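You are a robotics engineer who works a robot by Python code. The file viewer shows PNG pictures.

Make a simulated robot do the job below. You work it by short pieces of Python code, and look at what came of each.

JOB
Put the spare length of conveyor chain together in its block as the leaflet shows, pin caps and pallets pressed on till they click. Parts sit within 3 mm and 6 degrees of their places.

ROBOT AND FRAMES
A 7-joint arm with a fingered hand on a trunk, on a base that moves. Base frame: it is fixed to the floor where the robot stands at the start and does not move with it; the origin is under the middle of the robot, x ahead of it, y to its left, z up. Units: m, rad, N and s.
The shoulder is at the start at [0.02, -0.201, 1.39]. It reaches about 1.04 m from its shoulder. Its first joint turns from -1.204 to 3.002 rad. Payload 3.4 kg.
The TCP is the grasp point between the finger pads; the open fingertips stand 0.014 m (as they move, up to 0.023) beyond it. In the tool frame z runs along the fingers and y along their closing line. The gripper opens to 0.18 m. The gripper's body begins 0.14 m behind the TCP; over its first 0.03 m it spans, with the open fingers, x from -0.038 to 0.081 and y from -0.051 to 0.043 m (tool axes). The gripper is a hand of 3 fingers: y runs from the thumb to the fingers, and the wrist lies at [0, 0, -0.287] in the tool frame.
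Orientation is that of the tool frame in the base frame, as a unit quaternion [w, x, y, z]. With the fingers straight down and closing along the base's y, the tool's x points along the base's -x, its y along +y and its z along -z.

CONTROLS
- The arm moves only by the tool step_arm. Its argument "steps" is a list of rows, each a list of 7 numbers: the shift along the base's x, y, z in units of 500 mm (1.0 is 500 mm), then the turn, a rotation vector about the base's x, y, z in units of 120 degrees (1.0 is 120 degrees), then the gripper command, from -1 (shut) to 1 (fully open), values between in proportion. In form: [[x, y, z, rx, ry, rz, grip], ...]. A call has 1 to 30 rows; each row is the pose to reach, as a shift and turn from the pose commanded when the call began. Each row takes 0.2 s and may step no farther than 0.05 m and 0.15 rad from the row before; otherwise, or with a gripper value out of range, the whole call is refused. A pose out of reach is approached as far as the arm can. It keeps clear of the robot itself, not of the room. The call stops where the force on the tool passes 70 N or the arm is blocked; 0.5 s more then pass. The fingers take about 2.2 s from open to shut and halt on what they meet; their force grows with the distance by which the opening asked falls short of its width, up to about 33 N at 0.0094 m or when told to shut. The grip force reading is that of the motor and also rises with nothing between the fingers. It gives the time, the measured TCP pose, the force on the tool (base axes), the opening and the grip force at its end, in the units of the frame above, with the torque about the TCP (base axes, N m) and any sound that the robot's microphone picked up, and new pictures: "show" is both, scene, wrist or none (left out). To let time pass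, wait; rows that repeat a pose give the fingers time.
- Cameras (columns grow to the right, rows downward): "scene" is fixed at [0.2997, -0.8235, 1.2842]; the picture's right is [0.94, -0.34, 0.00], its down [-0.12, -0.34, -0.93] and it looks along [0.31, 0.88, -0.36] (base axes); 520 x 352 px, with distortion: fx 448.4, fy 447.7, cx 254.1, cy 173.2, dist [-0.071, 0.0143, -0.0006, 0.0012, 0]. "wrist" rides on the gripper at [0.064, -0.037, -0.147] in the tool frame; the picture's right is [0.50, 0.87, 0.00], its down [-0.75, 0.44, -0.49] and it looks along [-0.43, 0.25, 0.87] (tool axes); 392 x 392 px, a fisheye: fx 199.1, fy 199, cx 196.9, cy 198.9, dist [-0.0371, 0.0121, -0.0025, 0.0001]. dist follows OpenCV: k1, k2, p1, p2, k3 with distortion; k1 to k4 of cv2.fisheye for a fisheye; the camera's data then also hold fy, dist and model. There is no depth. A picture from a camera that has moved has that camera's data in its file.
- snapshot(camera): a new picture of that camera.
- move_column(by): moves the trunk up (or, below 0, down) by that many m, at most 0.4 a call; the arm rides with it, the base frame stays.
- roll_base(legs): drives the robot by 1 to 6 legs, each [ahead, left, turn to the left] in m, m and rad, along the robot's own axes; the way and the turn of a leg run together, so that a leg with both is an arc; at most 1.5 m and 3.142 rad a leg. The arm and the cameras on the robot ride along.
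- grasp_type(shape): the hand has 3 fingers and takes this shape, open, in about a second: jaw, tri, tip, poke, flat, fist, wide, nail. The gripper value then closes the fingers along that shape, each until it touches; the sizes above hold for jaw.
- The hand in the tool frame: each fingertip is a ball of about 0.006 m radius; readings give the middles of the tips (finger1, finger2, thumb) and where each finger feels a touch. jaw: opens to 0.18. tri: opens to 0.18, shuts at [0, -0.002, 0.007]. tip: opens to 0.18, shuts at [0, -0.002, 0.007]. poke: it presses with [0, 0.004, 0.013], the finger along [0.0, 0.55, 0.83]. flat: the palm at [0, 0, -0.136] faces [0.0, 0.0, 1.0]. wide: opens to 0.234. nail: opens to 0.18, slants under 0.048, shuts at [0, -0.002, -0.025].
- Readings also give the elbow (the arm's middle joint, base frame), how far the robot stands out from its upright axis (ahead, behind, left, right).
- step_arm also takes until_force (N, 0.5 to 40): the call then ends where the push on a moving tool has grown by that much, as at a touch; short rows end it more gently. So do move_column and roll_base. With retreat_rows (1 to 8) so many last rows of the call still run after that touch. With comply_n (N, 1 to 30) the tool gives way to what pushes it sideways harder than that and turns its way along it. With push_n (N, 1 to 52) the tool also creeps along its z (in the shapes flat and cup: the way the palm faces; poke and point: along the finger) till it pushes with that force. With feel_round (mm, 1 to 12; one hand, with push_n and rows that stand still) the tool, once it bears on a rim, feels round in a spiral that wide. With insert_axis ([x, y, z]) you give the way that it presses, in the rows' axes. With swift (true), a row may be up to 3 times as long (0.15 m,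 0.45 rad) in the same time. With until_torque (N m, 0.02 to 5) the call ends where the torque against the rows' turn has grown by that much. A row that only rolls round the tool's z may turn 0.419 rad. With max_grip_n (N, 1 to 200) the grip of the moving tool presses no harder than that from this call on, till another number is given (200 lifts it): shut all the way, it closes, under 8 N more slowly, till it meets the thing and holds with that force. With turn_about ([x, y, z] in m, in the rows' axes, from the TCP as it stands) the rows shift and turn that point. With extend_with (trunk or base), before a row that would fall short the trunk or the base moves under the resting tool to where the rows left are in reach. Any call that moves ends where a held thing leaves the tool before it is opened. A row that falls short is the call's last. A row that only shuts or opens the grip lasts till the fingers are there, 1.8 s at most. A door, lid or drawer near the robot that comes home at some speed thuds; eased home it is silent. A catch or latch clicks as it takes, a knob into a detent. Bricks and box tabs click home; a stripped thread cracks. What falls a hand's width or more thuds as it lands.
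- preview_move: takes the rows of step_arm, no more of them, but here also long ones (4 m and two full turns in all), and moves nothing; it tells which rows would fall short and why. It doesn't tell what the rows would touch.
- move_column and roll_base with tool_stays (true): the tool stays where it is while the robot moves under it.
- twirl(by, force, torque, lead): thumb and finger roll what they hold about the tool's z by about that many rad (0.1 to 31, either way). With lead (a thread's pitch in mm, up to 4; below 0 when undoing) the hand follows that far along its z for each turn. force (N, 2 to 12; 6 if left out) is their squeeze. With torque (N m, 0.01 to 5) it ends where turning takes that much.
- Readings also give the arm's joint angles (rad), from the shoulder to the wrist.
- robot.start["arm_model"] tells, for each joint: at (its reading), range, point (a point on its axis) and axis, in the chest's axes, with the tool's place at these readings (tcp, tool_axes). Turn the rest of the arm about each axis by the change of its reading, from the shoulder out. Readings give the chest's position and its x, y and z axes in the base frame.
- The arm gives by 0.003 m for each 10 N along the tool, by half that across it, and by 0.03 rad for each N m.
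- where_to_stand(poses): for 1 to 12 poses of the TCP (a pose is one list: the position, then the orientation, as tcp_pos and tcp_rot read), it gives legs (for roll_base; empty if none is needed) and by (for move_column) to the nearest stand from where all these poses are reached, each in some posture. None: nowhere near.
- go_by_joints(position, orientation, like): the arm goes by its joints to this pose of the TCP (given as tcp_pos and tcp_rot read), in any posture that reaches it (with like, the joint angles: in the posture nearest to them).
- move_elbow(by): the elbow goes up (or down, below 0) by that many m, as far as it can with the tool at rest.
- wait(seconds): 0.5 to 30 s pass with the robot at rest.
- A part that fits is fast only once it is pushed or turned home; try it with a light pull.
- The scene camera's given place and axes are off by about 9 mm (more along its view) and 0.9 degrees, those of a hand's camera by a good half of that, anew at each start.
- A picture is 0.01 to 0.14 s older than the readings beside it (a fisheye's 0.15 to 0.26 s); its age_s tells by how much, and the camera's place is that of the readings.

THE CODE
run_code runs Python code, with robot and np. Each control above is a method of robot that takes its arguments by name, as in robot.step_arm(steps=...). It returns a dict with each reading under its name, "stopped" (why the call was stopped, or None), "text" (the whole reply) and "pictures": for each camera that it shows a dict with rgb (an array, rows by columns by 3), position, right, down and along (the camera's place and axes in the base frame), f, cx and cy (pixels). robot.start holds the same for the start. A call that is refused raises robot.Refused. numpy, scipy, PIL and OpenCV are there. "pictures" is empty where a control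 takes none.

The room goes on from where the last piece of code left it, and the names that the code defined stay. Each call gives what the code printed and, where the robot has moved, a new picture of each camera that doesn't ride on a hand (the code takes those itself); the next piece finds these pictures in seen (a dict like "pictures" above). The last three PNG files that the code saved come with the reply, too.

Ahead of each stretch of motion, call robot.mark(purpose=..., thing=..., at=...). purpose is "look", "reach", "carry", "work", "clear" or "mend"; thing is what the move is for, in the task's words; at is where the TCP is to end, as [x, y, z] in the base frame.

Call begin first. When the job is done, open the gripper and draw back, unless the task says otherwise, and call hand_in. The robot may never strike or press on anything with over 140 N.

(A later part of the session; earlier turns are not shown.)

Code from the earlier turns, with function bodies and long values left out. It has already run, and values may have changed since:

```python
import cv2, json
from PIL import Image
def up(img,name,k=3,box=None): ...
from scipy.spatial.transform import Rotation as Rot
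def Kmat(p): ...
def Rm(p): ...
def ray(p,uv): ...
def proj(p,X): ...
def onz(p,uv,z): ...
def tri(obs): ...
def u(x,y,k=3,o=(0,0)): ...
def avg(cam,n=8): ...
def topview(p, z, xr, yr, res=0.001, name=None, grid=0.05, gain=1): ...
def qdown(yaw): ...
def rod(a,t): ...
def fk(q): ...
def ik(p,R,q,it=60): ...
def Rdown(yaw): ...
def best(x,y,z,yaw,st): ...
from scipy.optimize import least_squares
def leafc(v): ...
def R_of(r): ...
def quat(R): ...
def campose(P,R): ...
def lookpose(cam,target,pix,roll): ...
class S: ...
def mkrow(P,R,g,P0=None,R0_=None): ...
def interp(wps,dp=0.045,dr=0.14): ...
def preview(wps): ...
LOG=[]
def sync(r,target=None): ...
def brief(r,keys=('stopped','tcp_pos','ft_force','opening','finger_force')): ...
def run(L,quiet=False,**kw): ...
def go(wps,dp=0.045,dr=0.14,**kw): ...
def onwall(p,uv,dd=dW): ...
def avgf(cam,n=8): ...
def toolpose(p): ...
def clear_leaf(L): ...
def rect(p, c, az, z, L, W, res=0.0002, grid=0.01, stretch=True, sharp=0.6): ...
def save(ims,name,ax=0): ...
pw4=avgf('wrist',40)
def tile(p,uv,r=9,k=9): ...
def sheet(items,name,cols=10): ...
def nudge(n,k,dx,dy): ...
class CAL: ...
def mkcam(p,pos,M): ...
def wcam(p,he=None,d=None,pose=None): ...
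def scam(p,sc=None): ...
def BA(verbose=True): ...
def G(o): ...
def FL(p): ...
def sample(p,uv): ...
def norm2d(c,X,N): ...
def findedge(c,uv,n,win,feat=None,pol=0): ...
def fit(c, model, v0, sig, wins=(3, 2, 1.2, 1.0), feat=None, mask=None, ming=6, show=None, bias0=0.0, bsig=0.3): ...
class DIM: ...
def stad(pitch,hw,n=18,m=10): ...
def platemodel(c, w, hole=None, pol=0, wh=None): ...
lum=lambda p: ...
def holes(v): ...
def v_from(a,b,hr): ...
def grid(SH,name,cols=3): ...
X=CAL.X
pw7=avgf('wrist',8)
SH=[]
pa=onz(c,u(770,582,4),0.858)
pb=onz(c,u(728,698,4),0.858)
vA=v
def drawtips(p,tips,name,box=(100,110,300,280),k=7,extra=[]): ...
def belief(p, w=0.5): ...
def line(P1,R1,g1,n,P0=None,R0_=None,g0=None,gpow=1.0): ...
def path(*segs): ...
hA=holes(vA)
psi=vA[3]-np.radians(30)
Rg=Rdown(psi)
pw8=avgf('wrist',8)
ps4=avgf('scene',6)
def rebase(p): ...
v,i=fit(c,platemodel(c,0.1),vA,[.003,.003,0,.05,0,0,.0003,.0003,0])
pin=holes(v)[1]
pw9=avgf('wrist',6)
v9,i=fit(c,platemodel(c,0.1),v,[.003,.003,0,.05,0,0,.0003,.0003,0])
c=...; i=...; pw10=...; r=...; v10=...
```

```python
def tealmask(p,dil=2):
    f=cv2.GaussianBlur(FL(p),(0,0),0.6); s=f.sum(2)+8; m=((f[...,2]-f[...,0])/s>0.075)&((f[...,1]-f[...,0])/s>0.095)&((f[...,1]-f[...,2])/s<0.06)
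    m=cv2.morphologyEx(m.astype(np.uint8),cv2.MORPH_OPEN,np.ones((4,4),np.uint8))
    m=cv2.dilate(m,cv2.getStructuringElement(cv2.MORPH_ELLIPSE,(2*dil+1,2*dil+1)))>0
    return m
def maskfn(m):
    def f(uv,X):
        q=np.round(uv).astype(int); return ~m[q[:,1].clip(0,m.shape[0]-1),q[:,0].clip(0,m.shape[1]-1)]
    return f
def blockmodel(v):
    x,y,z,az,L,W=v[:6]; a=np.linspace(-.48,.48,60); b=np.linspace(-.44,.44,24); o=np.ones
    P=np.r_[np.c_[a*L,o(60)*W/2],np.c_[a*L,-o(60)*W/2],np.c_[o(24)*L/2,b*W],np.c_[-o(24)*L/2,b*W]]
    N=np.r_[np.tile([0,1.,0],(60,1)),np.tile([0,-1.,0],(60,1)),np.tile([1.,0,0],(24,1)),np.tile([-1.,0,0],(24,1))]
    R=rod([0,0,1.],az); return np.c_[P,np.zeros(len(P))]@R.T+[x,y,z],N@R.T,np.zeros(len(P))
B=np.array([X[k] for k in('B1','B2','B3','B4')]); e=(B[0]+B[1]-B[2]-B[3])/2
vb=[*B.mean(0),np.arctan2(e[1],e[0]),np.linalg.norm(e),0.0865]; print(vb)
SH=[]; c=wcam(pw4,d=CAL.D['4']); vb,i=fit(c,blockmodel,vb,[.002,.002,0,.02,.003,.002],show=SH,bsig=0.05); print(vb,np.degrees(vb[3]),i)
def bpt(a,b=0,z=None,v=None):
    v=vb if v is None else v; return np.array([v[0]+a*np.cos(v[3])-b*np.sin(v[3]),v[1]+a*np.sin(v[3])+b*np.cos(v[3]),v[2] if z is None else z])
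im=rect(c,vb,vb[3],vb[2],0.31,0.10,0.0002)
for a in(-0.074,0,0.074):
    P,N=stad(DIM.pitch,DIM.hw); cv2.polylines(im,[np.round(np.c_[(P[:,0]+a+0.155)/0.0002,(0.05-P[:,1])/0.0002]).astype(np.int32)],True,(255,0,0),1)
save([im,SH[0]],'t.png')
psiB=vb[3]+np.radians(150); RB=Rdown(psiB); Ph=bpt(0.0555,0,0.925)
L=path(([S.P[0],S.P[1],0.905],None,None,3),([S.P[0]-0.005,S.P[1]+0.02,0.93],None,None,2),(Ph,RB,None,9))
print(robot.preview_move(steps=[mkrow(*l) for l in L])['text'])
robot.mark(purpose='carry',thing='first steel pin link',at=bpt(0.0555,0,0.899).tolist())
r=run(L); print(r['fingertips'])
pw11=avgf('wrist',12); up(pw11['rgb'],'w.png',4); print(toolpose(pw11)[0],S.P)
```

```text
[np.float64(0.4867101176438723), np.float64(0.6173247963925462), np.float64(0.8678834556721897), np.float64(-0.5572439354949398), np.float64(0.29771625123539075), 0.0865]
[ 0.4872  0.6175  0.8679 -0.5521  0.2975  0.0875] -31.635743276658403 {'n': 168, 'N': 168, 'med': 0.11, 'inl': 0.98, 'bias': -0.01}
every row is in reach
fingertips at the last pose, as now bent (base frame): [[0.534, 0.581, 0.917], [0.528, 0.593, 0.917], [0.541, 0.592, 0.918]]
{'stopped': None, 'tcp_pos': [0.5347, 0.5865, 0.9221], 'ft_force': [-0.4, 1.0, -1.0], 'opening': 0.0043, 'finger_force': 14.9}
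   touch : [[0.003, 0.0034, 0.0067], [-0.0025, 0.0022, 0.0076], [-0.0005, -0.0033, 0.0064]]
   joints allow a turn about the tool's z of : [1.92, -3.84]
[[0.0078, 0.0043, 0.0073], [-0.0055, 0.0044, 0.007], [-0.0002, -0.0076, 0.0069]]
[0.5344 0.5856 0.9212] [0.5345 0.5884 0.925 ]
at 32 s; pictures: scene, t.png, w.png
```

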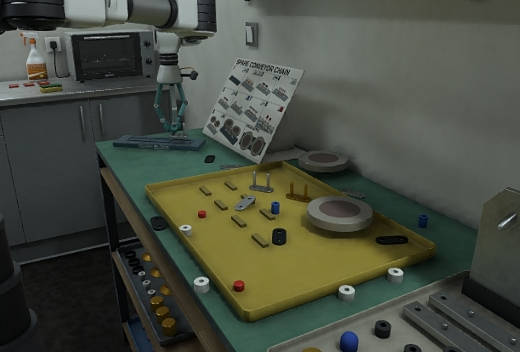

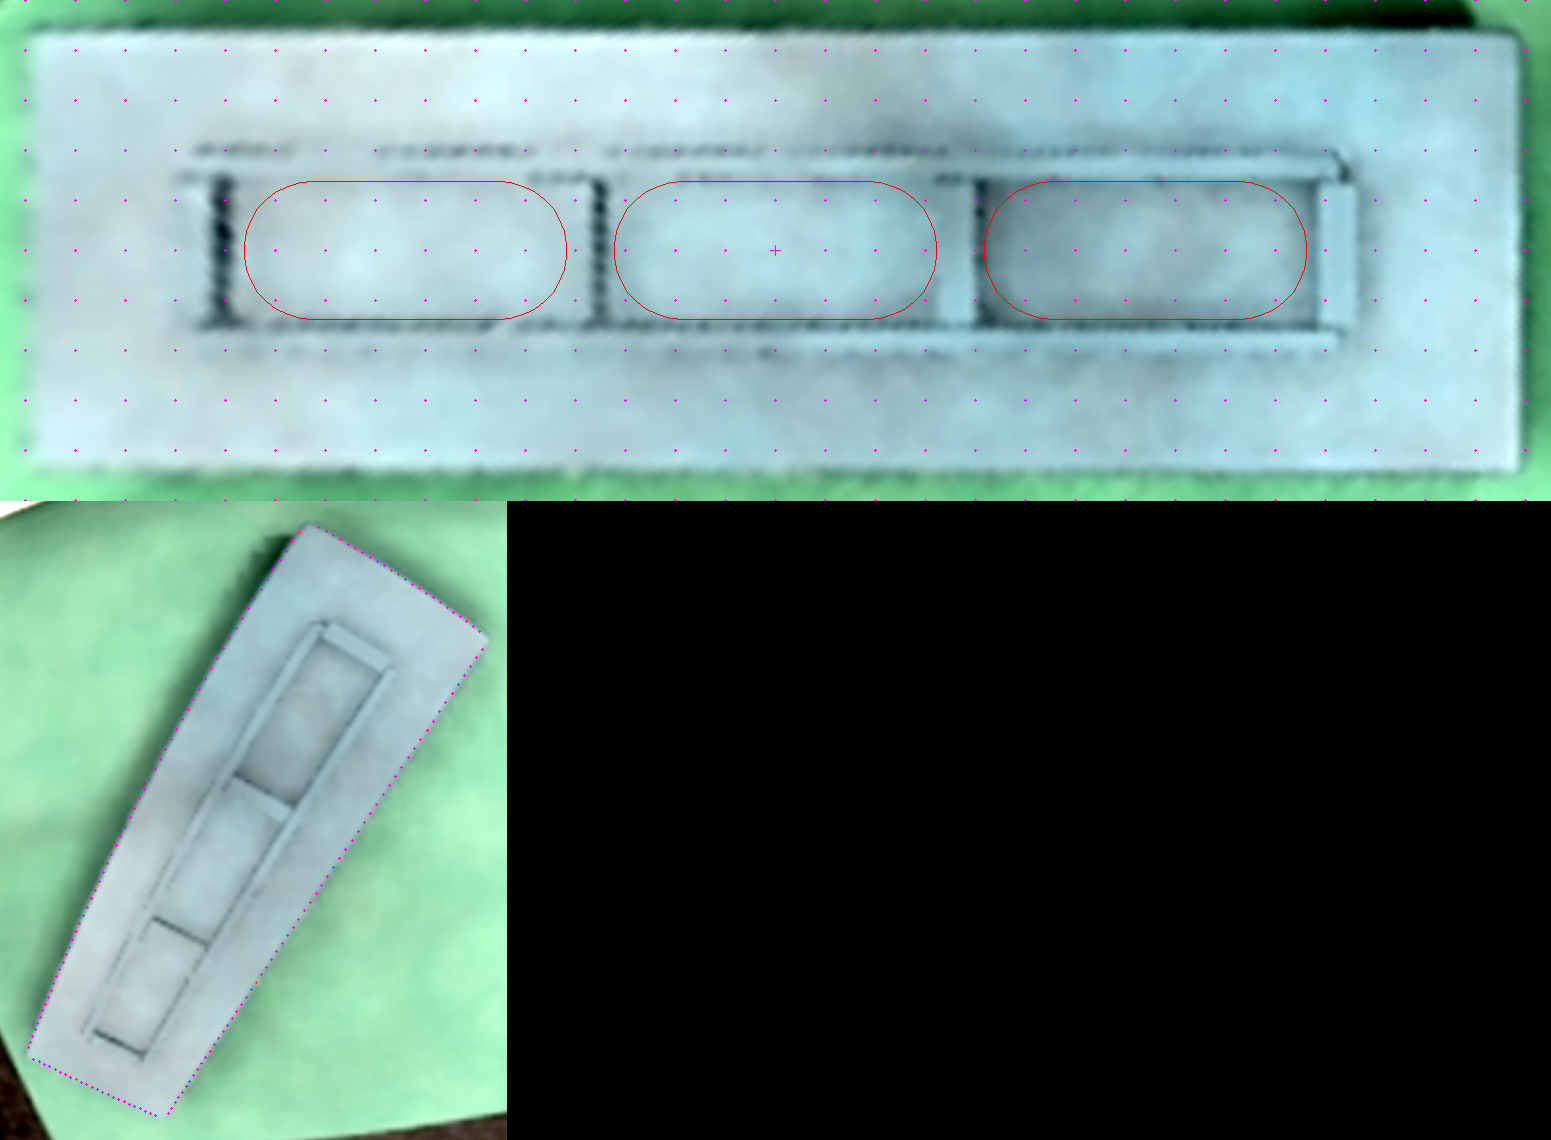

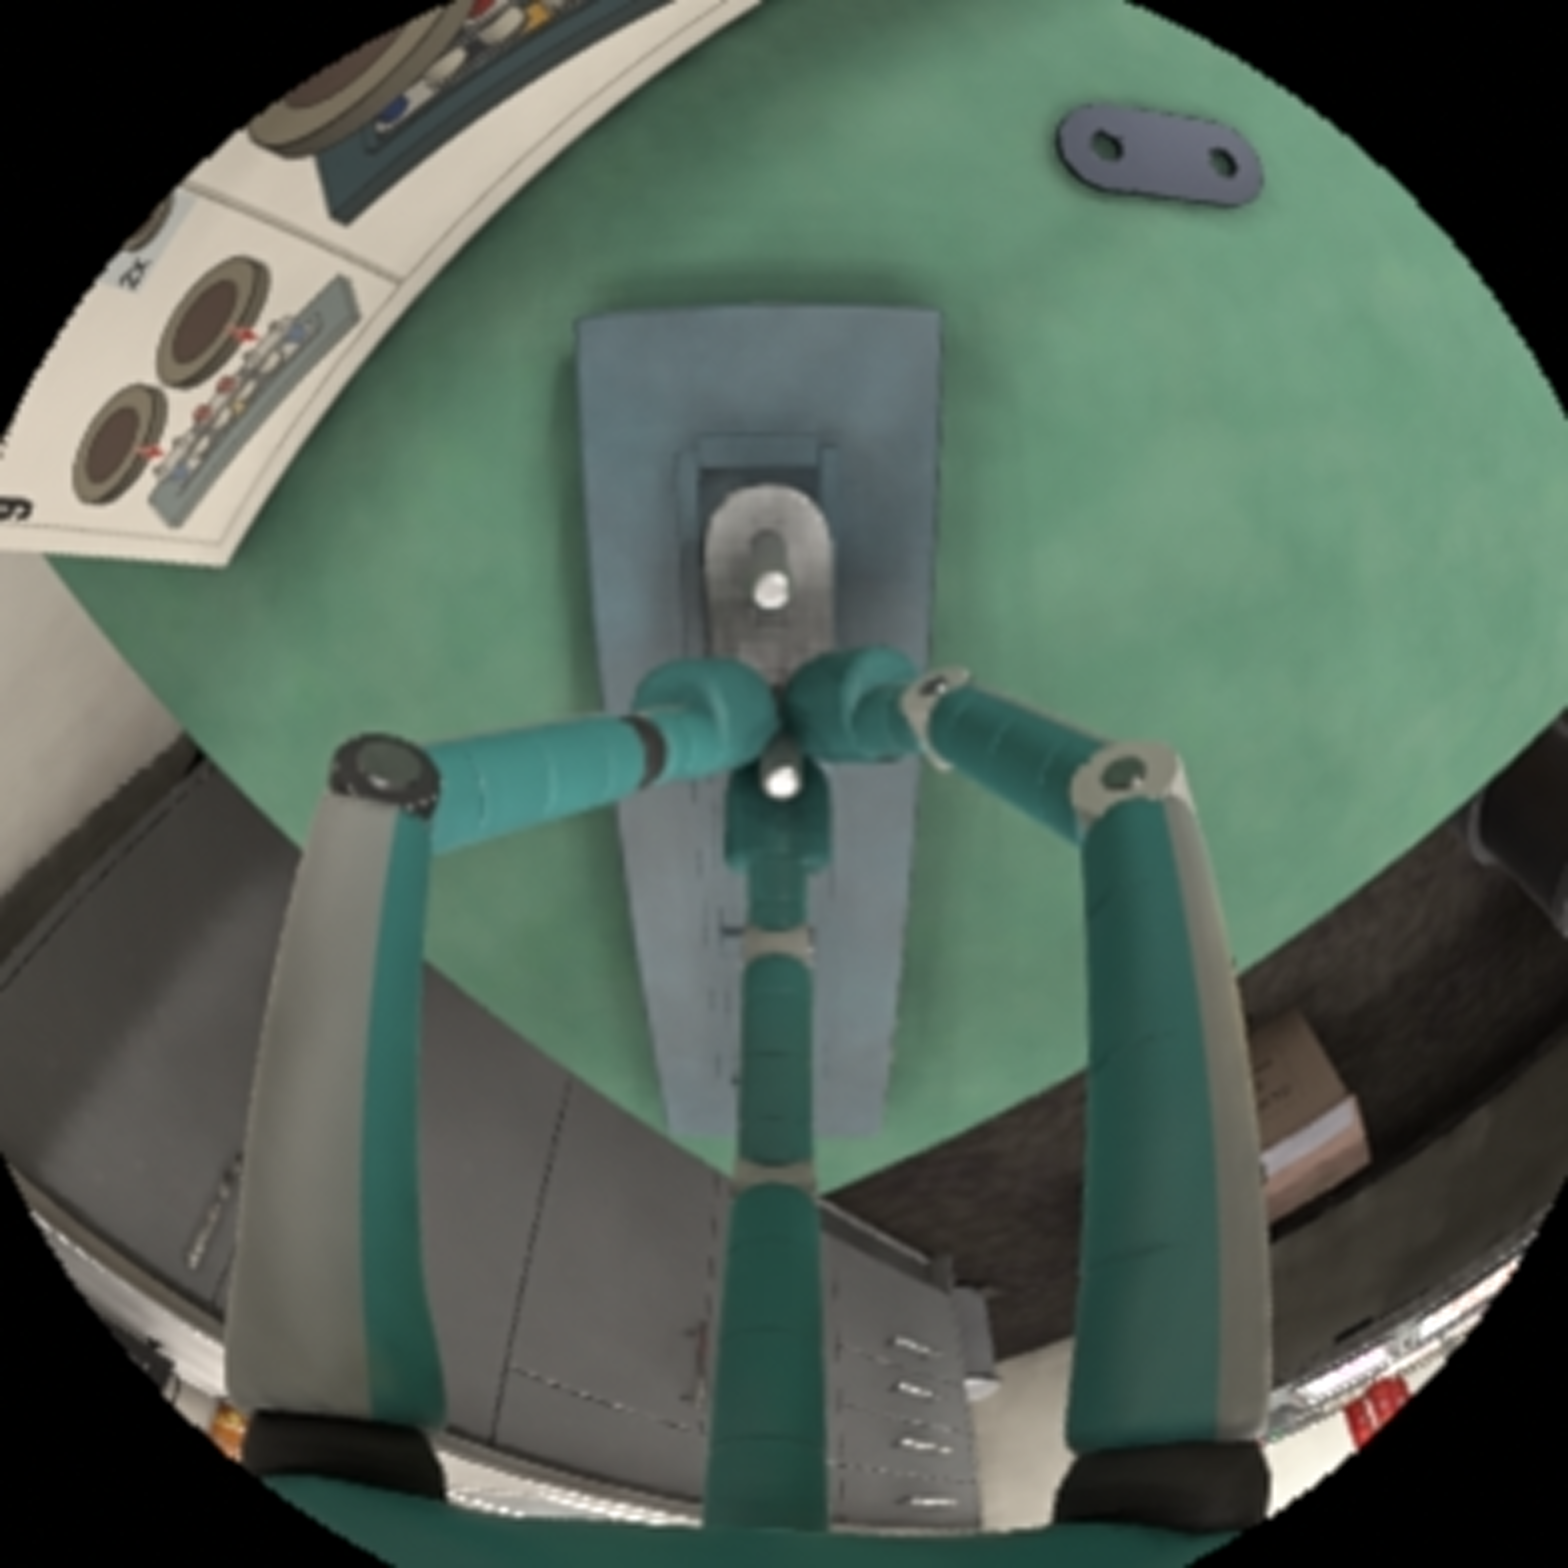

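```python
def crop(p,box,k=12,gam=0.8):
    gx,gy=np.meshgrid((np.arange((box[2]-box[0])*k)+.5)/k-.5+box[0],(np.arange((box[3]-box[1])*k)+.5)/k-.5+box[1])
    im=cv2.remap(FL(p),gx.astype(np.float32),gy.astype(np.float32),cv2.INTER_CUBIC); l,h=np.percentile(im,[0.2,99.8])
    return np.ascontiguousarray((255*((im-l)/(h-l)).clip(0,1)**gam).astype(np.uint8))
def mark(im,uvs,box,k=12,col=(255,0,255),sz=1):
    for q in np.reshape(uvs,(-1,2)):
        t=tuple(np.round((q-np.array(box[:2])+.5)*k-.5).astype(int).tolist())
        if sz>2: cv2.drawMarker(im,t,col,cv2.MARKER_CROSS,sz,1)
        else: cv2.circle(im,t,sz,col,-1)
    return im
def ring(C,r,R=np.eye(3),n=24):
    a=np.arange(n)/n*2*np.pi; return np.array(C)+np.c_[np.cos(a),np.sin(a),0*a]@R.T*r
def Rv_(v): return rod([0,0,1.],v[3])@rod([1.,0,0],v[4])@rod([0,1.,0],v[5])
box=(168,105,222,205); ims=[]
for p,v in((pw9,v9),(pw10,v10),(pw11,None)):
    im=crop(p,box,11); c=wcam(p)
    if v is None:
        P0,R0t=toolpose(pw10); P1,R1=toolpose(p); T=R1@R0t.T; v=v10.copy(); v[:3]=P1+T@(v10[:3]-P0); v[3]+=np.arctan2(T[1,0],T[0,0]); v11=v
    mark(im,proj(c,platemodel(c,0.1)(v)[0]),box,11)
    for h in holes(v): mark(im,proj(c,ring(h,0.0035)),box,11,(255,255,0)); mark(im,proj(c,ring(h+[0,0,0.042],0.0035)),box,11,(255,0,0))
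    ims.append(im)
save(ims,'t.png',1)
def locblock(p,show=None,sz=0.0012):
    c=wcam(p); v,i=fit(c,blockmodel,vb,[.003,.003,sz,.01,0,0],mask=maskfn(tealmask(p)),show=show,bsig=0.05,wins=(4,2.5,1.5,1,1)); return v,i
SH=[]; vb11,i=locblock(pw11,SH); print(vb11-vb,i); save(SH,'l.png')
```

```text
[0.0009 0.0011 0.0005 0.0064 0.     0.    ] {'n': 143, 'N': 168, 'med': 0.21, 'inl': 0.9, 'bias': -0.0}
at 32 s; pictures: t.png, l.png
```

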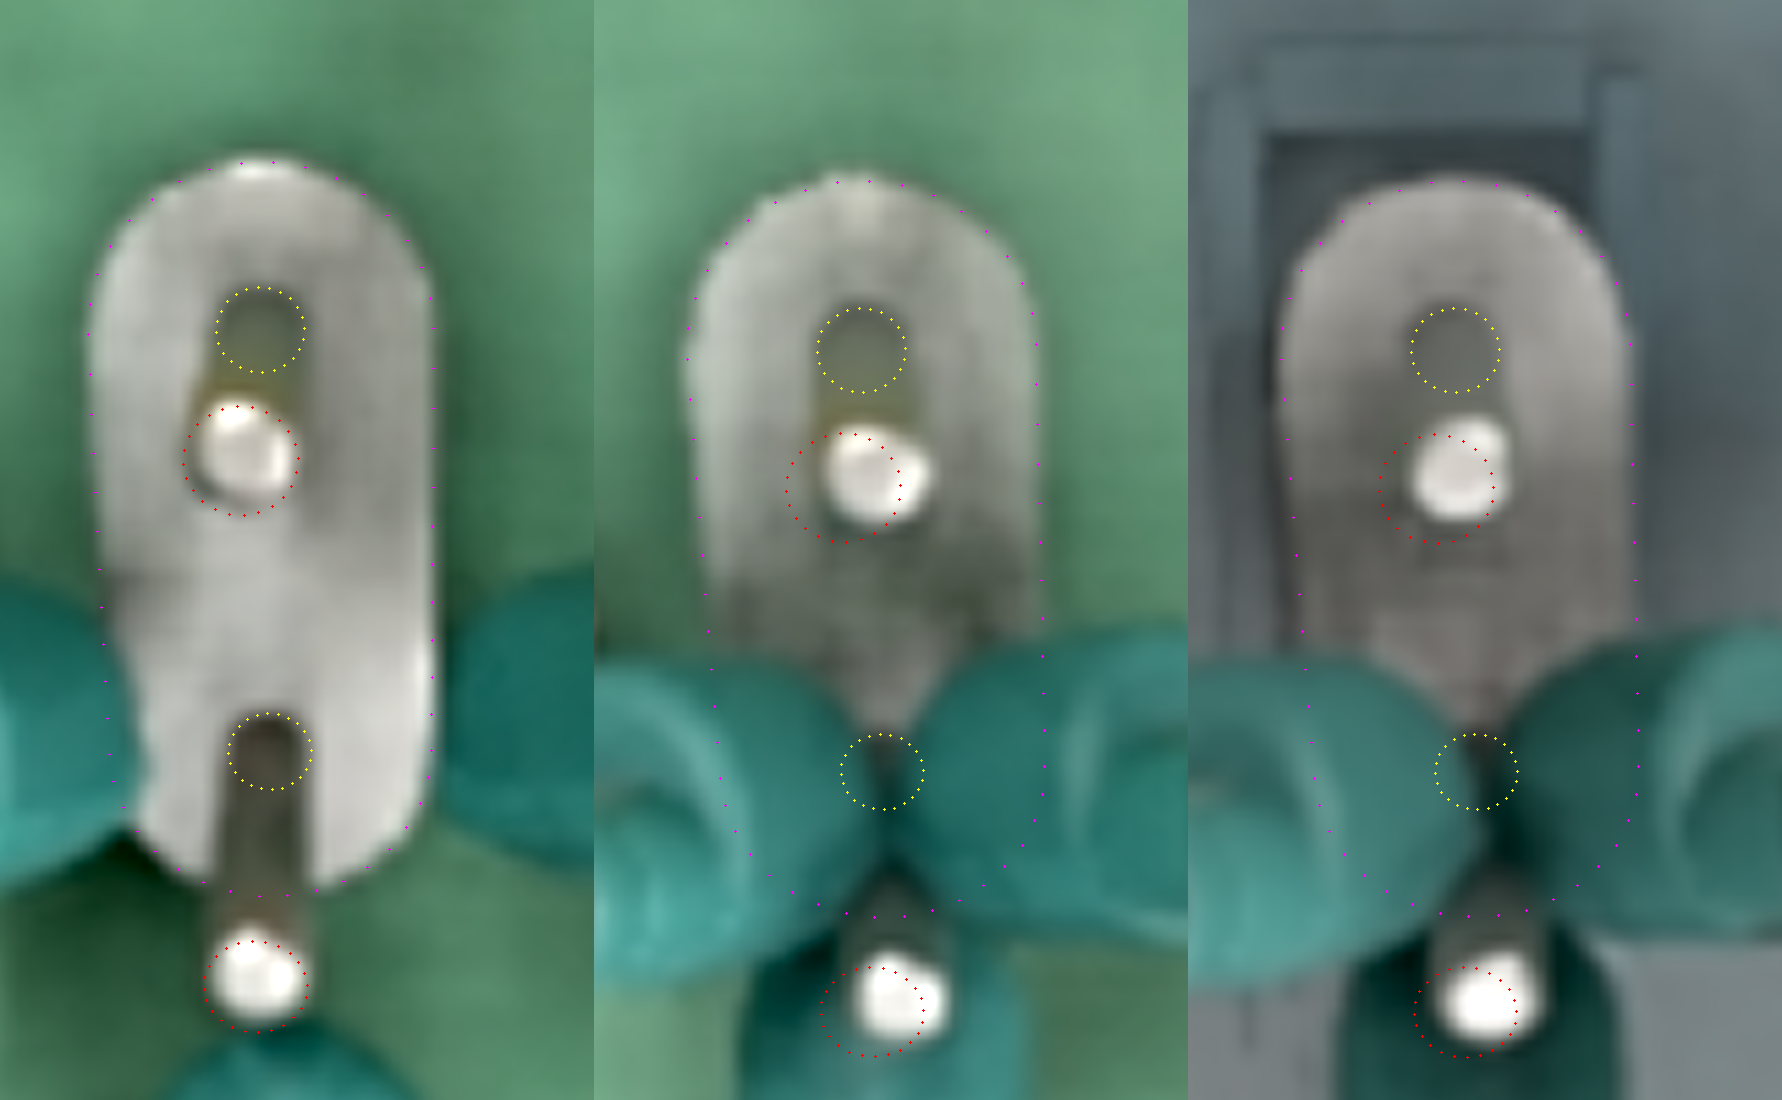

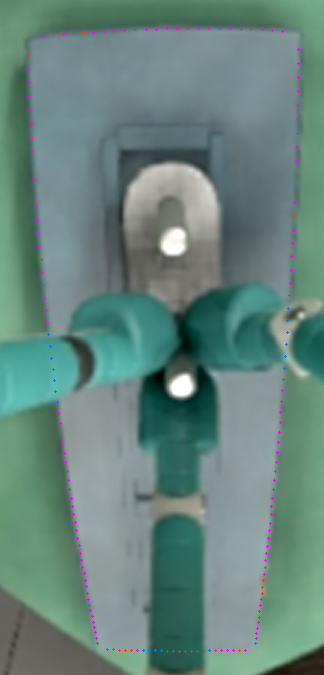

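```python
DIM.pl=0.042
def blockmodel(v):
    x,y,z,az,L,W=v[:6]; a=np.linspace(-.48,.48,60); b=np.linspace(-.44,.44,24); o=np.ones
    P=np.r_[np.c_[a*L,o(60)*W/2],np.c_[a*L,-o(60)*W/2],np.c_[o(24)*L/2,b*W],np.c_[-o(24)*L/2,b*W]]
    N=np.r_[np.tile([0,1.,0],(60,1)),np.tile([0,-1.,0],(60,1)),np.tile([1.,0,0],(24,1)),np.tile([-1.,0,0],(24,1))]
    R=Rblk(v); return np.c_[P,np.zeros(len(P))]@R.T+[x,y,z],N@R.T,np.zeros(len(P))
def Rblk(v): return rod([0,0,1.],v[3])@(rod([1.,0,0],v[6])@rod([0,1.,0],v[7]) if len(v)>6 else np.eye(3))
vb=np.r_[vb[:6],0,0]
def locblock(p,show=None,sz=0.0015,st=0.005,extra=None):
    c=wcam(p); m=tealmask(p)
    if extra is not None: m=m|extra
    return fit(c,blockmodel,vb,[.003,.003,sz,.01,0,0,st,st],mask=maskfn(m),show=show,bsig=0.05,wins=(4,2.5,1.5,1,1))
def bp(v,a,b=0,h=0): return v[:3]+Rblk(v)@np.array([a,b,h])
def blob(p,uv,r=4.5,fr=0.55):
    uv=np.array(uv,float)
    for it in range(4):
        g=np.arange(-r,r+.01,.25); A,B=np.meshgrid(g,g); q=np.stack([A+uv[0],B+uv[1]],-1); l=sample(p,q).min(-1); ins=A*A+B*B<r*r
        lo,hi=np.percentile(l[ins],[8,92]); w=((l-lo)/(hi-lo)-fr+0.15).clip(0,0.3)*ins; uv=(q*w[...,None]).sum((0,1))/w.sum()
    return uv
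def linkfit(p,v0,pl,show=None,sig=[.003,.003,.0005,.06,.05,.012,0,0,0],feat=None,tops=None):
    c=wcam(p); v=np.array(v0,float); m=maskfn(tealmask(p))
    T=[blob(p,proj(c,h+Rv_(v)[:,2]*pl)) for h in holes(v)] if tops is None else tops
    for it in range(3):
        s=np.array(sig); s[4:6]=0; v,i=fit(c,platemodel(c,0.1),v,s,mask=m,wins=(2,1.2,1),feat=feat,bsig=0.15)
        def f(x):
            vv=v.copy(); vv[4:6]=x; return np.r_[(proj(c,holes(vv)+Rv_(vv)[:,2]*pl)-T).ravel()/0.4,(x-np.array(v0[4:6]))/sig[4:6]]
        r=least_squares(f,v[4:6]); v[4:6]=r.x
    if show is not None:
        uv=proj(c,np.r_[platemodel(c,0.1)(v)[0],holes(v)+Rv_(v)[:,2]*pl]); box=(*np.floor(uv.min(0)-9).astype(int),*np.ceil(uv.max(0)+9).astype(int)); im=crop(p,box,9); mark(im,uv,box,9)
        for h in holes(v): mark(im,proj(c,ring(h+Rv_(v)[:,2]*pl,0.0035)),box,9,(255,0,0))
        show.append(im)
    return v,i,(r.fun[:4]*0.4).round(1)
def need(p,Xo,Ro,Xt,Rt):
    P,R=toolpose(p); dR=Rt@Ro.T; return S.P+(Xt+dR@(P-Xo)-P),dR@S.R
def nearyaw(Rt,Ro): return Rt if Rt[:,0]@Ro[:,0]>0 else Rt@rod([0,0,1.],np.pi)
SH=[]; vb11,i=locblock(pw11); print((vb11-vb)*1000,i)
print('ref',linkfit(pw9,v9,DIM.pl,SH))
v11[6:8]=DIM.pitch,DIM.hw; vl,i,e=linkfit(pw11,v11,DIM.pl,SH); print(vl,i,e); save(SH,'t.png',1)
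P,R=toolpose(pw11); print('grip pt',R.T@(holes(vl)[1]+Rv_(vl)[:,2]*0.02-P))
Pt,Rt=need(pw11,vl[:3],Rv_(vl),bp(vb11,0.074,0,0.004+0.007),nearyaw(Rblk(vb11),Rv_(vl))); print(Pt-S.P,np.degrees(Rot.from_matrix(Rt@S.R.T).as_rotvec()))
```

```text
[1.0117 1.0143 0.5118 7.1365 0.     0.     0.6357 5.7654] {'n': 143, 'N': 168, 'med': 0.16, 'inl': 0.94, 'bias': -0.0}
ref (array([ 0.5892,  0.3225,  0.8571,  1.5362, -0.0115, -0.0172,  0.0366,  0.0137,  0.    ]), {'n': 43, 'N': 56, 'med': 0.12, 'inl': 1.0, 'bias': -0.07}, array([-0.2,  0.1,  0.2,  0.2]))
[ 0.5492  0.5771  0.8945  2.6353 -0.0454 -0.0196  0.037   0.0138  0.    ] {'n': 33, 'N': 56, 'med': 0.11, 'inl': 1.0, 'bias': 0.04} [-0.1 -0.   0.1  0.6]
grip pt [-0.0002  0.0016  0.0064]
[ 0.003   0.0048 -0.0158] [-2.6185  0.6019 -2.2358]
at 32 s; pictures: t.png
```

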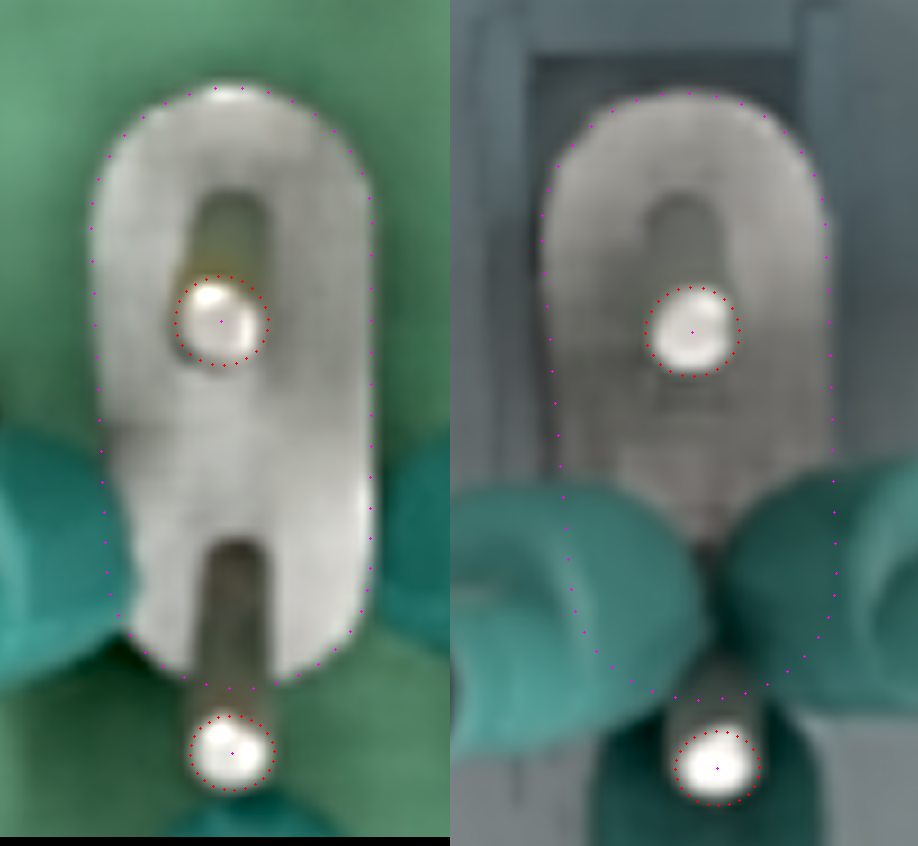

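```python
def unb(v): v=v.copy(); v[4]+=0.008; v[5]+=0.014; return v
def carry_v(v,p0,p1):
    P0,R0t=toolpose(p0); P1,R1=toolpose(p1); T=R1@R0t.T; o=np.array(v,float).copy(); o[:3]=P1+T@(v[:3]-P0); o[3:6]=Rot.from_matrix(T@Rv_(v)).as_euler('ZXY'); return o
vl_=unb(vl); Pt,Rt=need(pw11,vl_[:3],Rv_(vl_),bp(vb11,0.074,0,0.004+0.007),nearyaw(Rblk(vb11),Rv_(vl_)))
r=run(path((Pt,Rt,None,3)))
pw12=avgf('wrist',12); SH=[]; vb12,i=locblock(pw12); print((vb12-vb)*1000,i)
vl2,i,e=linkfit(pw12,carry_v(vl,pw11,pw12),DIM.pl,SH); print(vl2,i,e)
def rel(vbk,v): return (Rblk(vbk).T@(v[:3]-vbk[:3]))*1000,np.degrees(Rot.from_matrix(nearyaw(Rblk(vbk),Rv_(v)).T@Rv_(v)).as_rotvec())
print('rel',rel(vb12,unb(vl2)))
box=(160,100,232,215); im=crop(pw12,box,9); c=wcam(pw12)
def pocket(v,a,h=0.004,L=0.0333,W=0.0145):
    s=np.linspace(-1,1,15); return np.array([bp(v,a+x,y,h) for x,y in [(t*L,W) for t in s]+[(t*L,-W) for t in s]+[(L,t*W) for t in s[::2]]+[(-L,t*W) for t in s[::2]]])
mark(im,proj(c,pocket(vb12,0.074)),box,9); save(SH+[im],'t.png',1)
```

```text
{'stopped': None, 'tcp_pos': [0.5386, 0.5928, 0.9075], 'ft_force': [-0.8, 0.6, -0.7], 'opening': 0.0043, 'finger_force': 14.9}
   touch : [[0.0026, 0.003, 0.0071], [-0.0028, 0.0031, 0.0067], [-0.0001, -0.0025, 0.0057]]
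   joints allow a turn about the tool's z of : [1.92, -3.84]
[ 0.7652  1.4611  2.0727 -1.4701  0.      0.     -1.3471  6.7742] {'n': 144, 'N': 168, 'med': 0.15, 'inl': 0.96, 'bias': 0.0}
[ 0.5528  0.5814  0.8832  2.6042 -0.0081 -0.0231  0.037   0.0138  0.    ] {'n': 32, 'N': 56, 'med': 0.11, 'inl': 0.97, 'bias': 0.08} [-0.3 -0.3  0.3  0.5]
rel (array([74.777 ,  2.1743, 13.739 ]), array([-0.077 , -0.1341,  0.9281]))
at 33 s; pictures: scene, t.png
```

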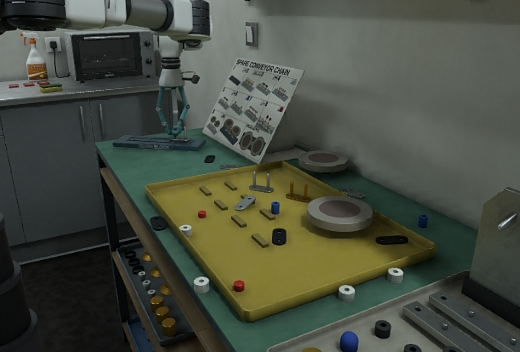

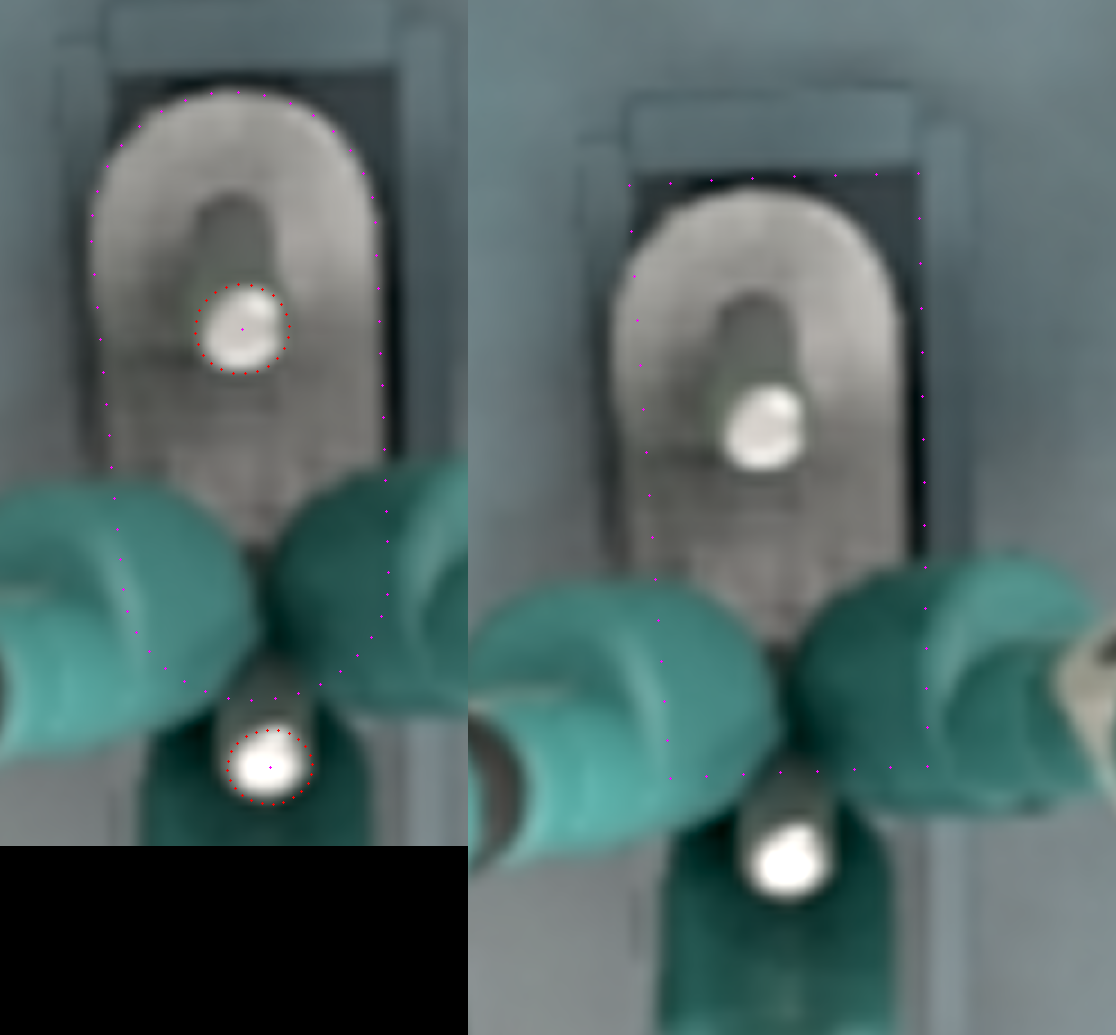

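```python
def vispose(p,vbk):
    # tool pose in the fixed block frame mapped back to base
    P,R=toolpose(p); T=Rblk(vb)@Rblk(vbk).T; return vb[:3]+T@(P-vbk[:3]),T@R
print('cmd',S.P,'cam',toolpose(pw12)[0],'vis',vispose(pw12,vb12)[0],np.degrees(Rot.from_matrix(vispose(pw12,vb12)[1]@S.R.T).as_rotvec()))
vl_=unb(vl2); Rt_=Rv_(vl_); yawerr=rel(vb12,vl_)[1][2]; Rt_=rod([0,0,1.],-np.radians(yawerr))@Rt_
Pt,Rt=need(pw12,vl_[:3],Rv_(vl_),bp(vb12,0.074,0,0.0105),Rt_)
r=run(path((Pt,Rt,None,2),(Pt,Rt,None,1)))
pw13=avgf('wrist',12); SH=[]; vb13,i=locblock(pw13); print((vb13-vb)*1000,i)
vl3,i,e=linkfit(pw13,carry_v(vl2,pw12,pw13),DIM.pl,SH); print(i,e)
print('rel',rel(vb13,unb(vl3))); print('cmd',S.P,'cam',toolpose(pw13)[0],'vis',vispose(pw13,vb13)[0])
im=crop(pw13,box,9); c=wcam(pw13); mark(im,proj(c,pocket(vb13,0.074)),box,9); save(SH+[im],'t.png',1)
```

```text
cmd [0.5376 0.5928 0.9095] cam [0.5388 0.5916 0.9097] vis [0.5379 0.5903 0.908 ] [-0.0796 -0.385   0.171 ]
{'stopped': None, 'tcp_pos': [0.5365, 0.5919, 0.9055], 'ft_force': [0.0, 0.0, 0.0], 'opening': 0.0037, 'finger_force': 15.6}
   touch : [[0.0023, 0.0017, 0.0067], [-0.0035, 0.0018, 0.007], [-0.0004, -0.0039, 0.0071]]
   joints allow a turn about the tool's z of : [1.92, -3.84]
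[ 0.562   0.621   0.8088 -1.0863  0.      0.     -1.9854  2.9671] {'n': 144, 'N': 168, 'med': 0.14, 'inl': 0.95, 'bias': 0.0}
{'n': 32, 'N': 56, 'med': 0.1, 'inl': 0.94, 'bias': -0.01} [-0.  -0.3  0.   0.5]
rel (array([72.5212,  1.1411, 11.0888]), array([-0.2392, -0.5408, -1.1693]))
cmd [0.536  0.5916 0.9062] cam [0.5361 0.5911 0.9061] vis [0.5354 0.5905 0.9055]
at 34 s; pictures: scene, t.png
```

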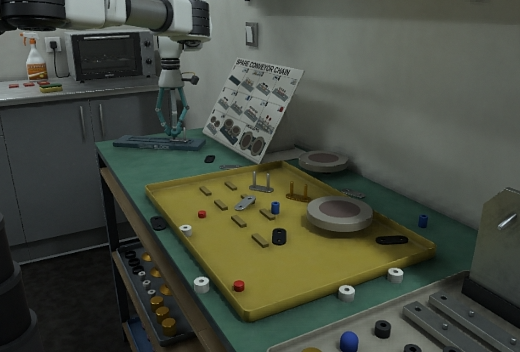

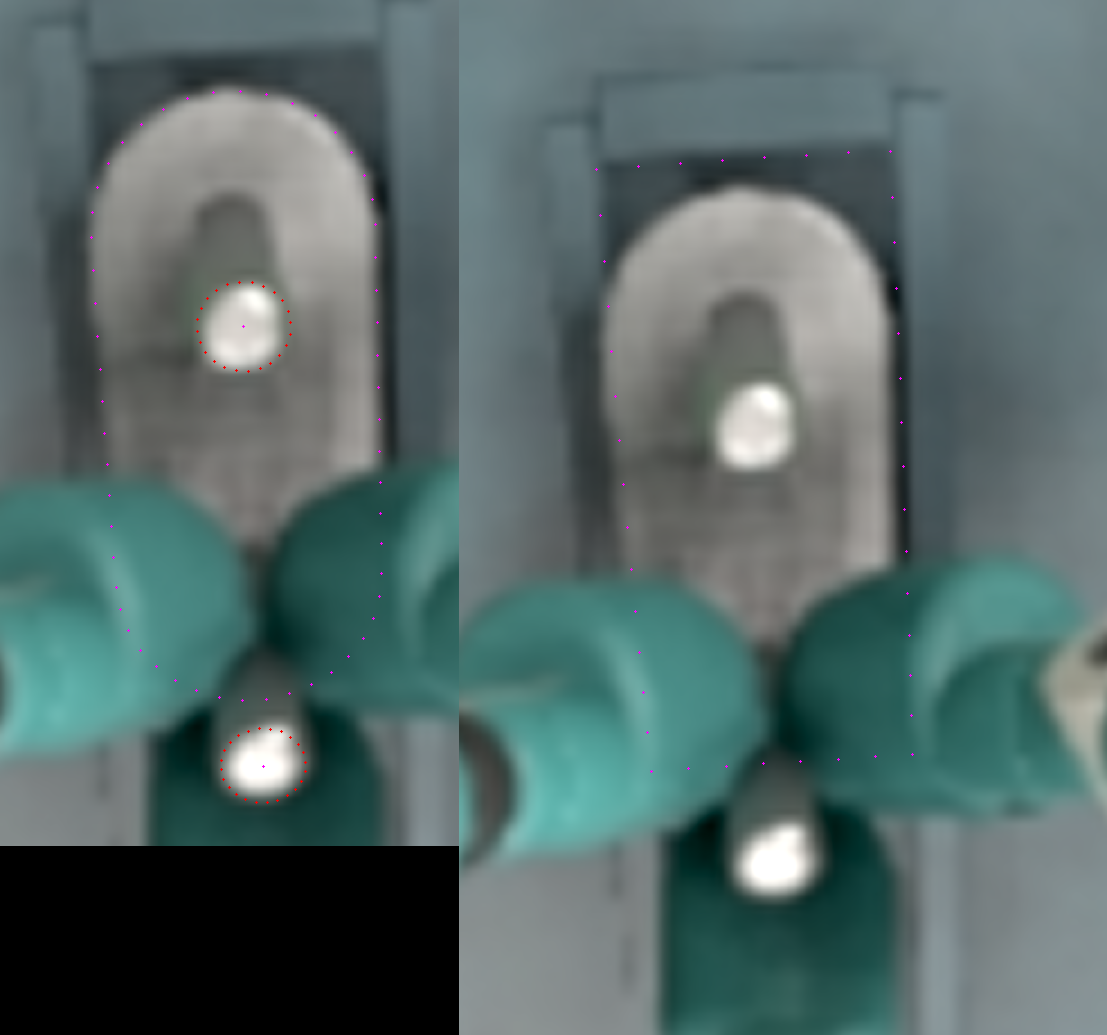

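```python
vl_=unb(vl3); Rt_=rod([0,0,1.],np.radians(0.8))@Rv_(vl_)
Pt,Rt=need(pw13,vl_[:3],Rv_(vl_),bp(vb13,0.0738,0.0,0.0098),Rt_)
r=run(path((Pt,Rt,None,1),(Pt-[0,0,0.0075],Rt,None,6)),until_force=2.5); print(r['text'])
pw14=avgf('wrist',12); SH=[]; vb14,i=locblock(pw14); print((vb14-vb)*1000,i)
vl4,i,e=linkfit(pw14,carry_v(vl3,pw13,pw14),DIM.pl,SH); print(i,e)
print('rel',rel(vb14,unb(vl4))); print('cmd',Pt-[0,0,0.0075],'cam',toolpose(pw14)[0],'vis',vispose(pw14,vb14)[0])
im=crop(pw14,box,9); c=wcam(pw14); mark(im,proj(c,pocket(vb14,0.074)),box,9); save(SH+[im],'t.png',1)
```

```text
{'stopped': "stopped in row 4: the force on the tool changed by as much as was asked; the commanded pose now lies on the row's line, as far along as the tool got", 'tcp_pos': [0.5365, 0.5892, 0.904], 'ft_force': [-0.9, 0.8, -0.2], 'opening': 0.0039, 'finger_force': 14.8}
   touch : [[0.0032, 0.0015, 0.0075], [-0.0032, 0.0022, 0.0068], [0.0, -0.0039, 0.0071]]
   joints allow a turn about the tool's z of : [1.92, -3.84]
   stopped in row 4 : the force on the tool changed by as much as was asked; the commanded pose now lies on the row's line, as far along as the tool got
time: 35.1
tcp_pos: [0.5365, 0.5892, 0.904]
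tcp_rot: [0.02, 0.847, -0.531, -0.002]
ft_force: [-0.9, 0.8, -0.2]
ft_torque: [0.03, -0.01, 0.01]
opening: 0.0039
finger_force: 14.8
shape: tip
fingertips: [[0.0051, 0.0058, 0.0071], [-0.0055, 0.0044, 0.007], [-0.0001, -0.0079, 0.0065]]
touch: [[0.0032, 0.0015, 0.0075], [-0.0032, 0.0022, 0.0068], [0.0, -0.0039, 0.0071]]
joint angles: [1.417, 0.599, -1.62, 0.888, -1.573, 1.41, 0.977]
elbow: [0.5252, 0.2467, 1.2658]
joints allow a turn about the tool's z of: [1.92, -3.84]
trunk travel left (down, up): [-0.424, 0.118]
robot x, y, heading: [0.0201, 0.0889, 1.131]
stands out: [0.746, 0.277, 0.26, 0.464]
chest position: [0.0261, 0.0955, 1.3175]
chest axes: [[0.4206, 0.9072, -0.0124], [-0.9072, 0.4207, 0.0042], [0.0091, 0.0095, 0.9999]]
stopped in row 4: the force on the tool changed by as much as was asked; the commanded pose now lies on the row's line, as far along as the tool got
[ 1.1345  0.131   1.5753  1.5028  0.      0.     -1.7377  5.5819] {'n': 144, 'N': 168, 'med': 0.16, 'inl': 0.94, 'bias': 0.01}
{'n': 33, 'N': 56, 'med': 0.13, 'inl': 1.0, 'bias': -0.2} [ 0.  -0.1  0.   0.6]
rel (array([74.4081, -0.2085,  9.3204]), array([ 0.6278, -1.4133, -1.1357]))
cmd [0.5363 0.5898 0.8974] cam [0.5377 0.5882 0.9052] vis [0.5363 0.5881 0.9039]
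at 35 s; pictures: scene, t.png
```

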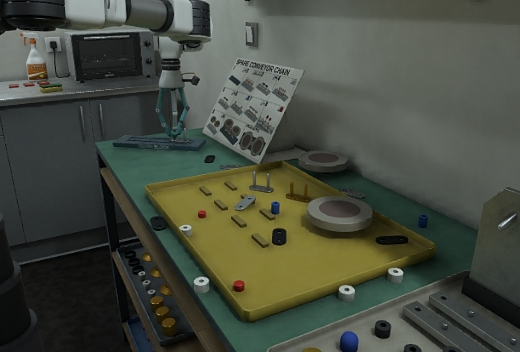

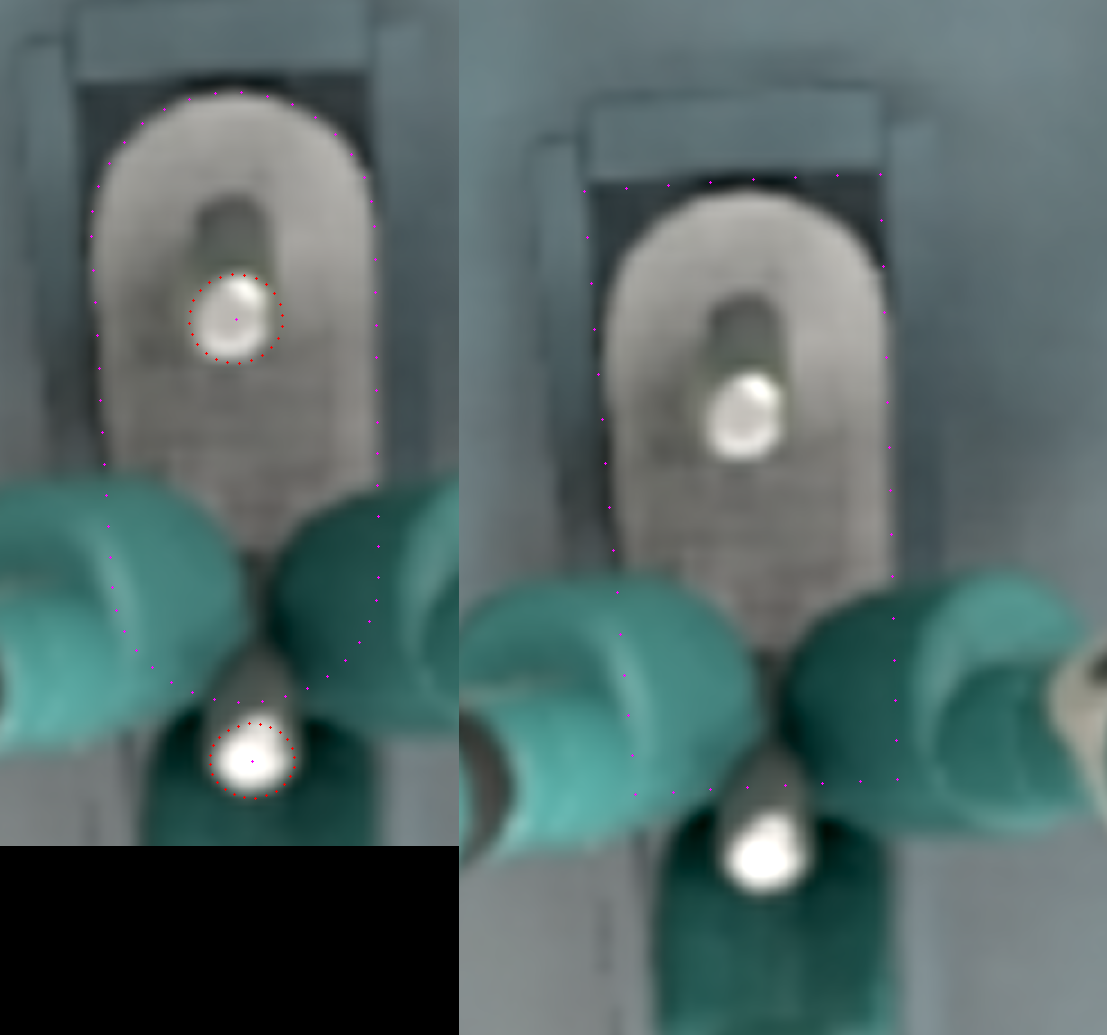

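```python
def sync(r,target=None,start=None):
    S.last=r; P=np.array(r['tcp_pos']); R=R_of(r)
    if target is not None and not r.get('stopped'):
        S.P,S.R=target[0].copy(),target[1].copy()
        if np.linalg.norm(P-S.P)>0.012: print('!! far from command',P-S.P); S.P,S.R=P,R
    else: S.P,S.R=P,R
def run(L,quiet=False,**kw):
    r=None
    while L:
        c,L=L[:30],L[30:]; P0,R0s=S.P.copy(),S.R.copy()
        r=robot.step_arm(steps=[mkrow(*l) for l in c],**kw); S.g=c[-1][2]; S.last=r; LOG.append(r['text']); P=np.array(r['tcp_pos'])
        if r['stopped'] and "on the row's line" in r['stopped']:
            k=int(r['stopped'].split('row ')[1].split(':')[0]); best=None; Q=[(P0,R0s,c[0][2])]+c
            for j in range(max(0,k-4),k):
                a,b=Q[j][0],Q[j+1][0]; t=np.clip((P-a)@(b-a)/max(1e-12,(b-a)@(b-a)),0,1); x=a+t*(b-a)
                if best is None or np.linalg.norm(x-P)<best[0]: best=(np.linalg.norm(x-P),x,Q[j+1][1])
            S.P,S.R,S.g=best[1].copy(),best[2].copy(),c[k-1][2]
        elif r['stopped']: S.P,S.R=P,R_of(r)
        else:
            S.P,S.R=c[-1][0].copy(),c[-1][1].copy()
            if 'push_n' in kw: S.P=S.P+S.R[:,2]*((P-S.P)@S.R[:,2]-max(0,r['ft_force'][2])*-0.0003)
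            if np.linalg.norm(P-S.P)>0.012: print('!! far from command',P-S.P); S.P,S.R=P,R_of(r)
        if r['stopped']: break
    if not quiet: brief(r)
    return r
S.P=np.array([Pt[0],Pt[1],0.904]); S.R=Rt
Rn=rod([0,0,1.],np.radians(1.2))@S.R
robot.mark(purpose='carry',thing='first steel pin link',at=[0.5363,0.5898,0.899])
r=run(path((S.P,Rn,None,1),(S.P,Rn,None,5)),push_n=3); print(r['text'])
def chk(vprev,pprev,a,pl=None):
    p=avgf('wrist',12); SH=[]; vk,i=locblock(p); print('blk',((vk-vb)*1000).round(1),i)
    vl,i,e=linkfit(p,carry_v(vprev,pprev,p),pl or DIM.pl,SH); print(i,e,'rel',rel(vk,unb(vl))); print('cmd',S.P,'cam',toolpose(p)[0],'vis',vispose(p,vk)[0])
    im=crop(p,box,9); mark(im,proj(wcam(p),pocket(vk,a)),box,9); save(SH+[im],'t.png',1); return p,vk,vl
pw15,vb15,vl5=chk(vl4,pw14,0.074)
```

```text
{'stopped': None, 'tcp_pos': [0.5364, 0.5895, 0.9039], 'ft_force': [0.4, 0.9, 2.7], 'opening': 0.004, 'finger_force': 14.8}
   mean force : [0.48, -0.46, 2.14]
   touch : [[0.0024, 0.0013, 0.0064], [-0.0024, 0.0009, 0.0077], [-0.0001, -0.0045, 0.0068]]
   joints allow a turn about the tool's z of : [1.92, -3.84]
time: 36.5
tcp_pos: [0.5364, 0.5895, 0.9039]
tcp_rot: [0.02, 0.851, -0.524, -0.001]
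ft_force: [0.4, 0.9, 2.7]
mean force: [0.48, -0.46, 2.14]
ft_torque: [-0.02, 0.01, -0.02]
opening: 0.004
finger_force: 14.8
shape: tip
fingertips: [[0.0049, 0.0041, 0.0075], [-0.0062, 0.0028, 0.0068], [-0.0001, -0.0079, 0.0065]]
touch: [[0.0024, 0.0013, 0.0064], [-0.0024, 0.0009, 0.0077], [-0.0001, -0.0045, 0.0068]]
joint angles: [1.417, 0.597, -1.62, 0.883, -1.573, 1.412, 0.956]
elbow: [0.5203, 0.2476, 1.2623]
joints allow a turn about the tool's z of: [1.92, -3.84]
trunk travel left (down, up): [-0.424, 0.118]
robot x, y, heading: [0.0201, 0.089, 1.131]
stands out: [0.746, 0.277, 0.26, 0.463]
chest position: [0.0261, 0.0952, 1.3175]
chest axes: [[0.4206, 0.9072, -0.0121], [-0.9072, 0.4207, 0.0043], [0.009, 0.0092, 0.9999]]
blk [ 0.3  0.4  3.   0.5  0.   0.  -2.2  3. ] {'n': 144, 'N': 168, 'med': 0.17, 'inl': 0.97, 'bias': 0.0}
{'n': 32, 'N': 56, 'med': 0.1, 'inl': 0.94, 'bias': -0.04} [-0.1 -0.2  0.2  0.4] rel (array([74.3099, -0.4027,  9.1482]), array([ 1.528 , -1.7741, -0.5998]))
cmd [0.5363 0.5897 0.9031] cam [0.5366 0.5885 0.9067] vis [0.5361 0.5881 0.9039]
at 37 s; pictures: scene, t.png
```

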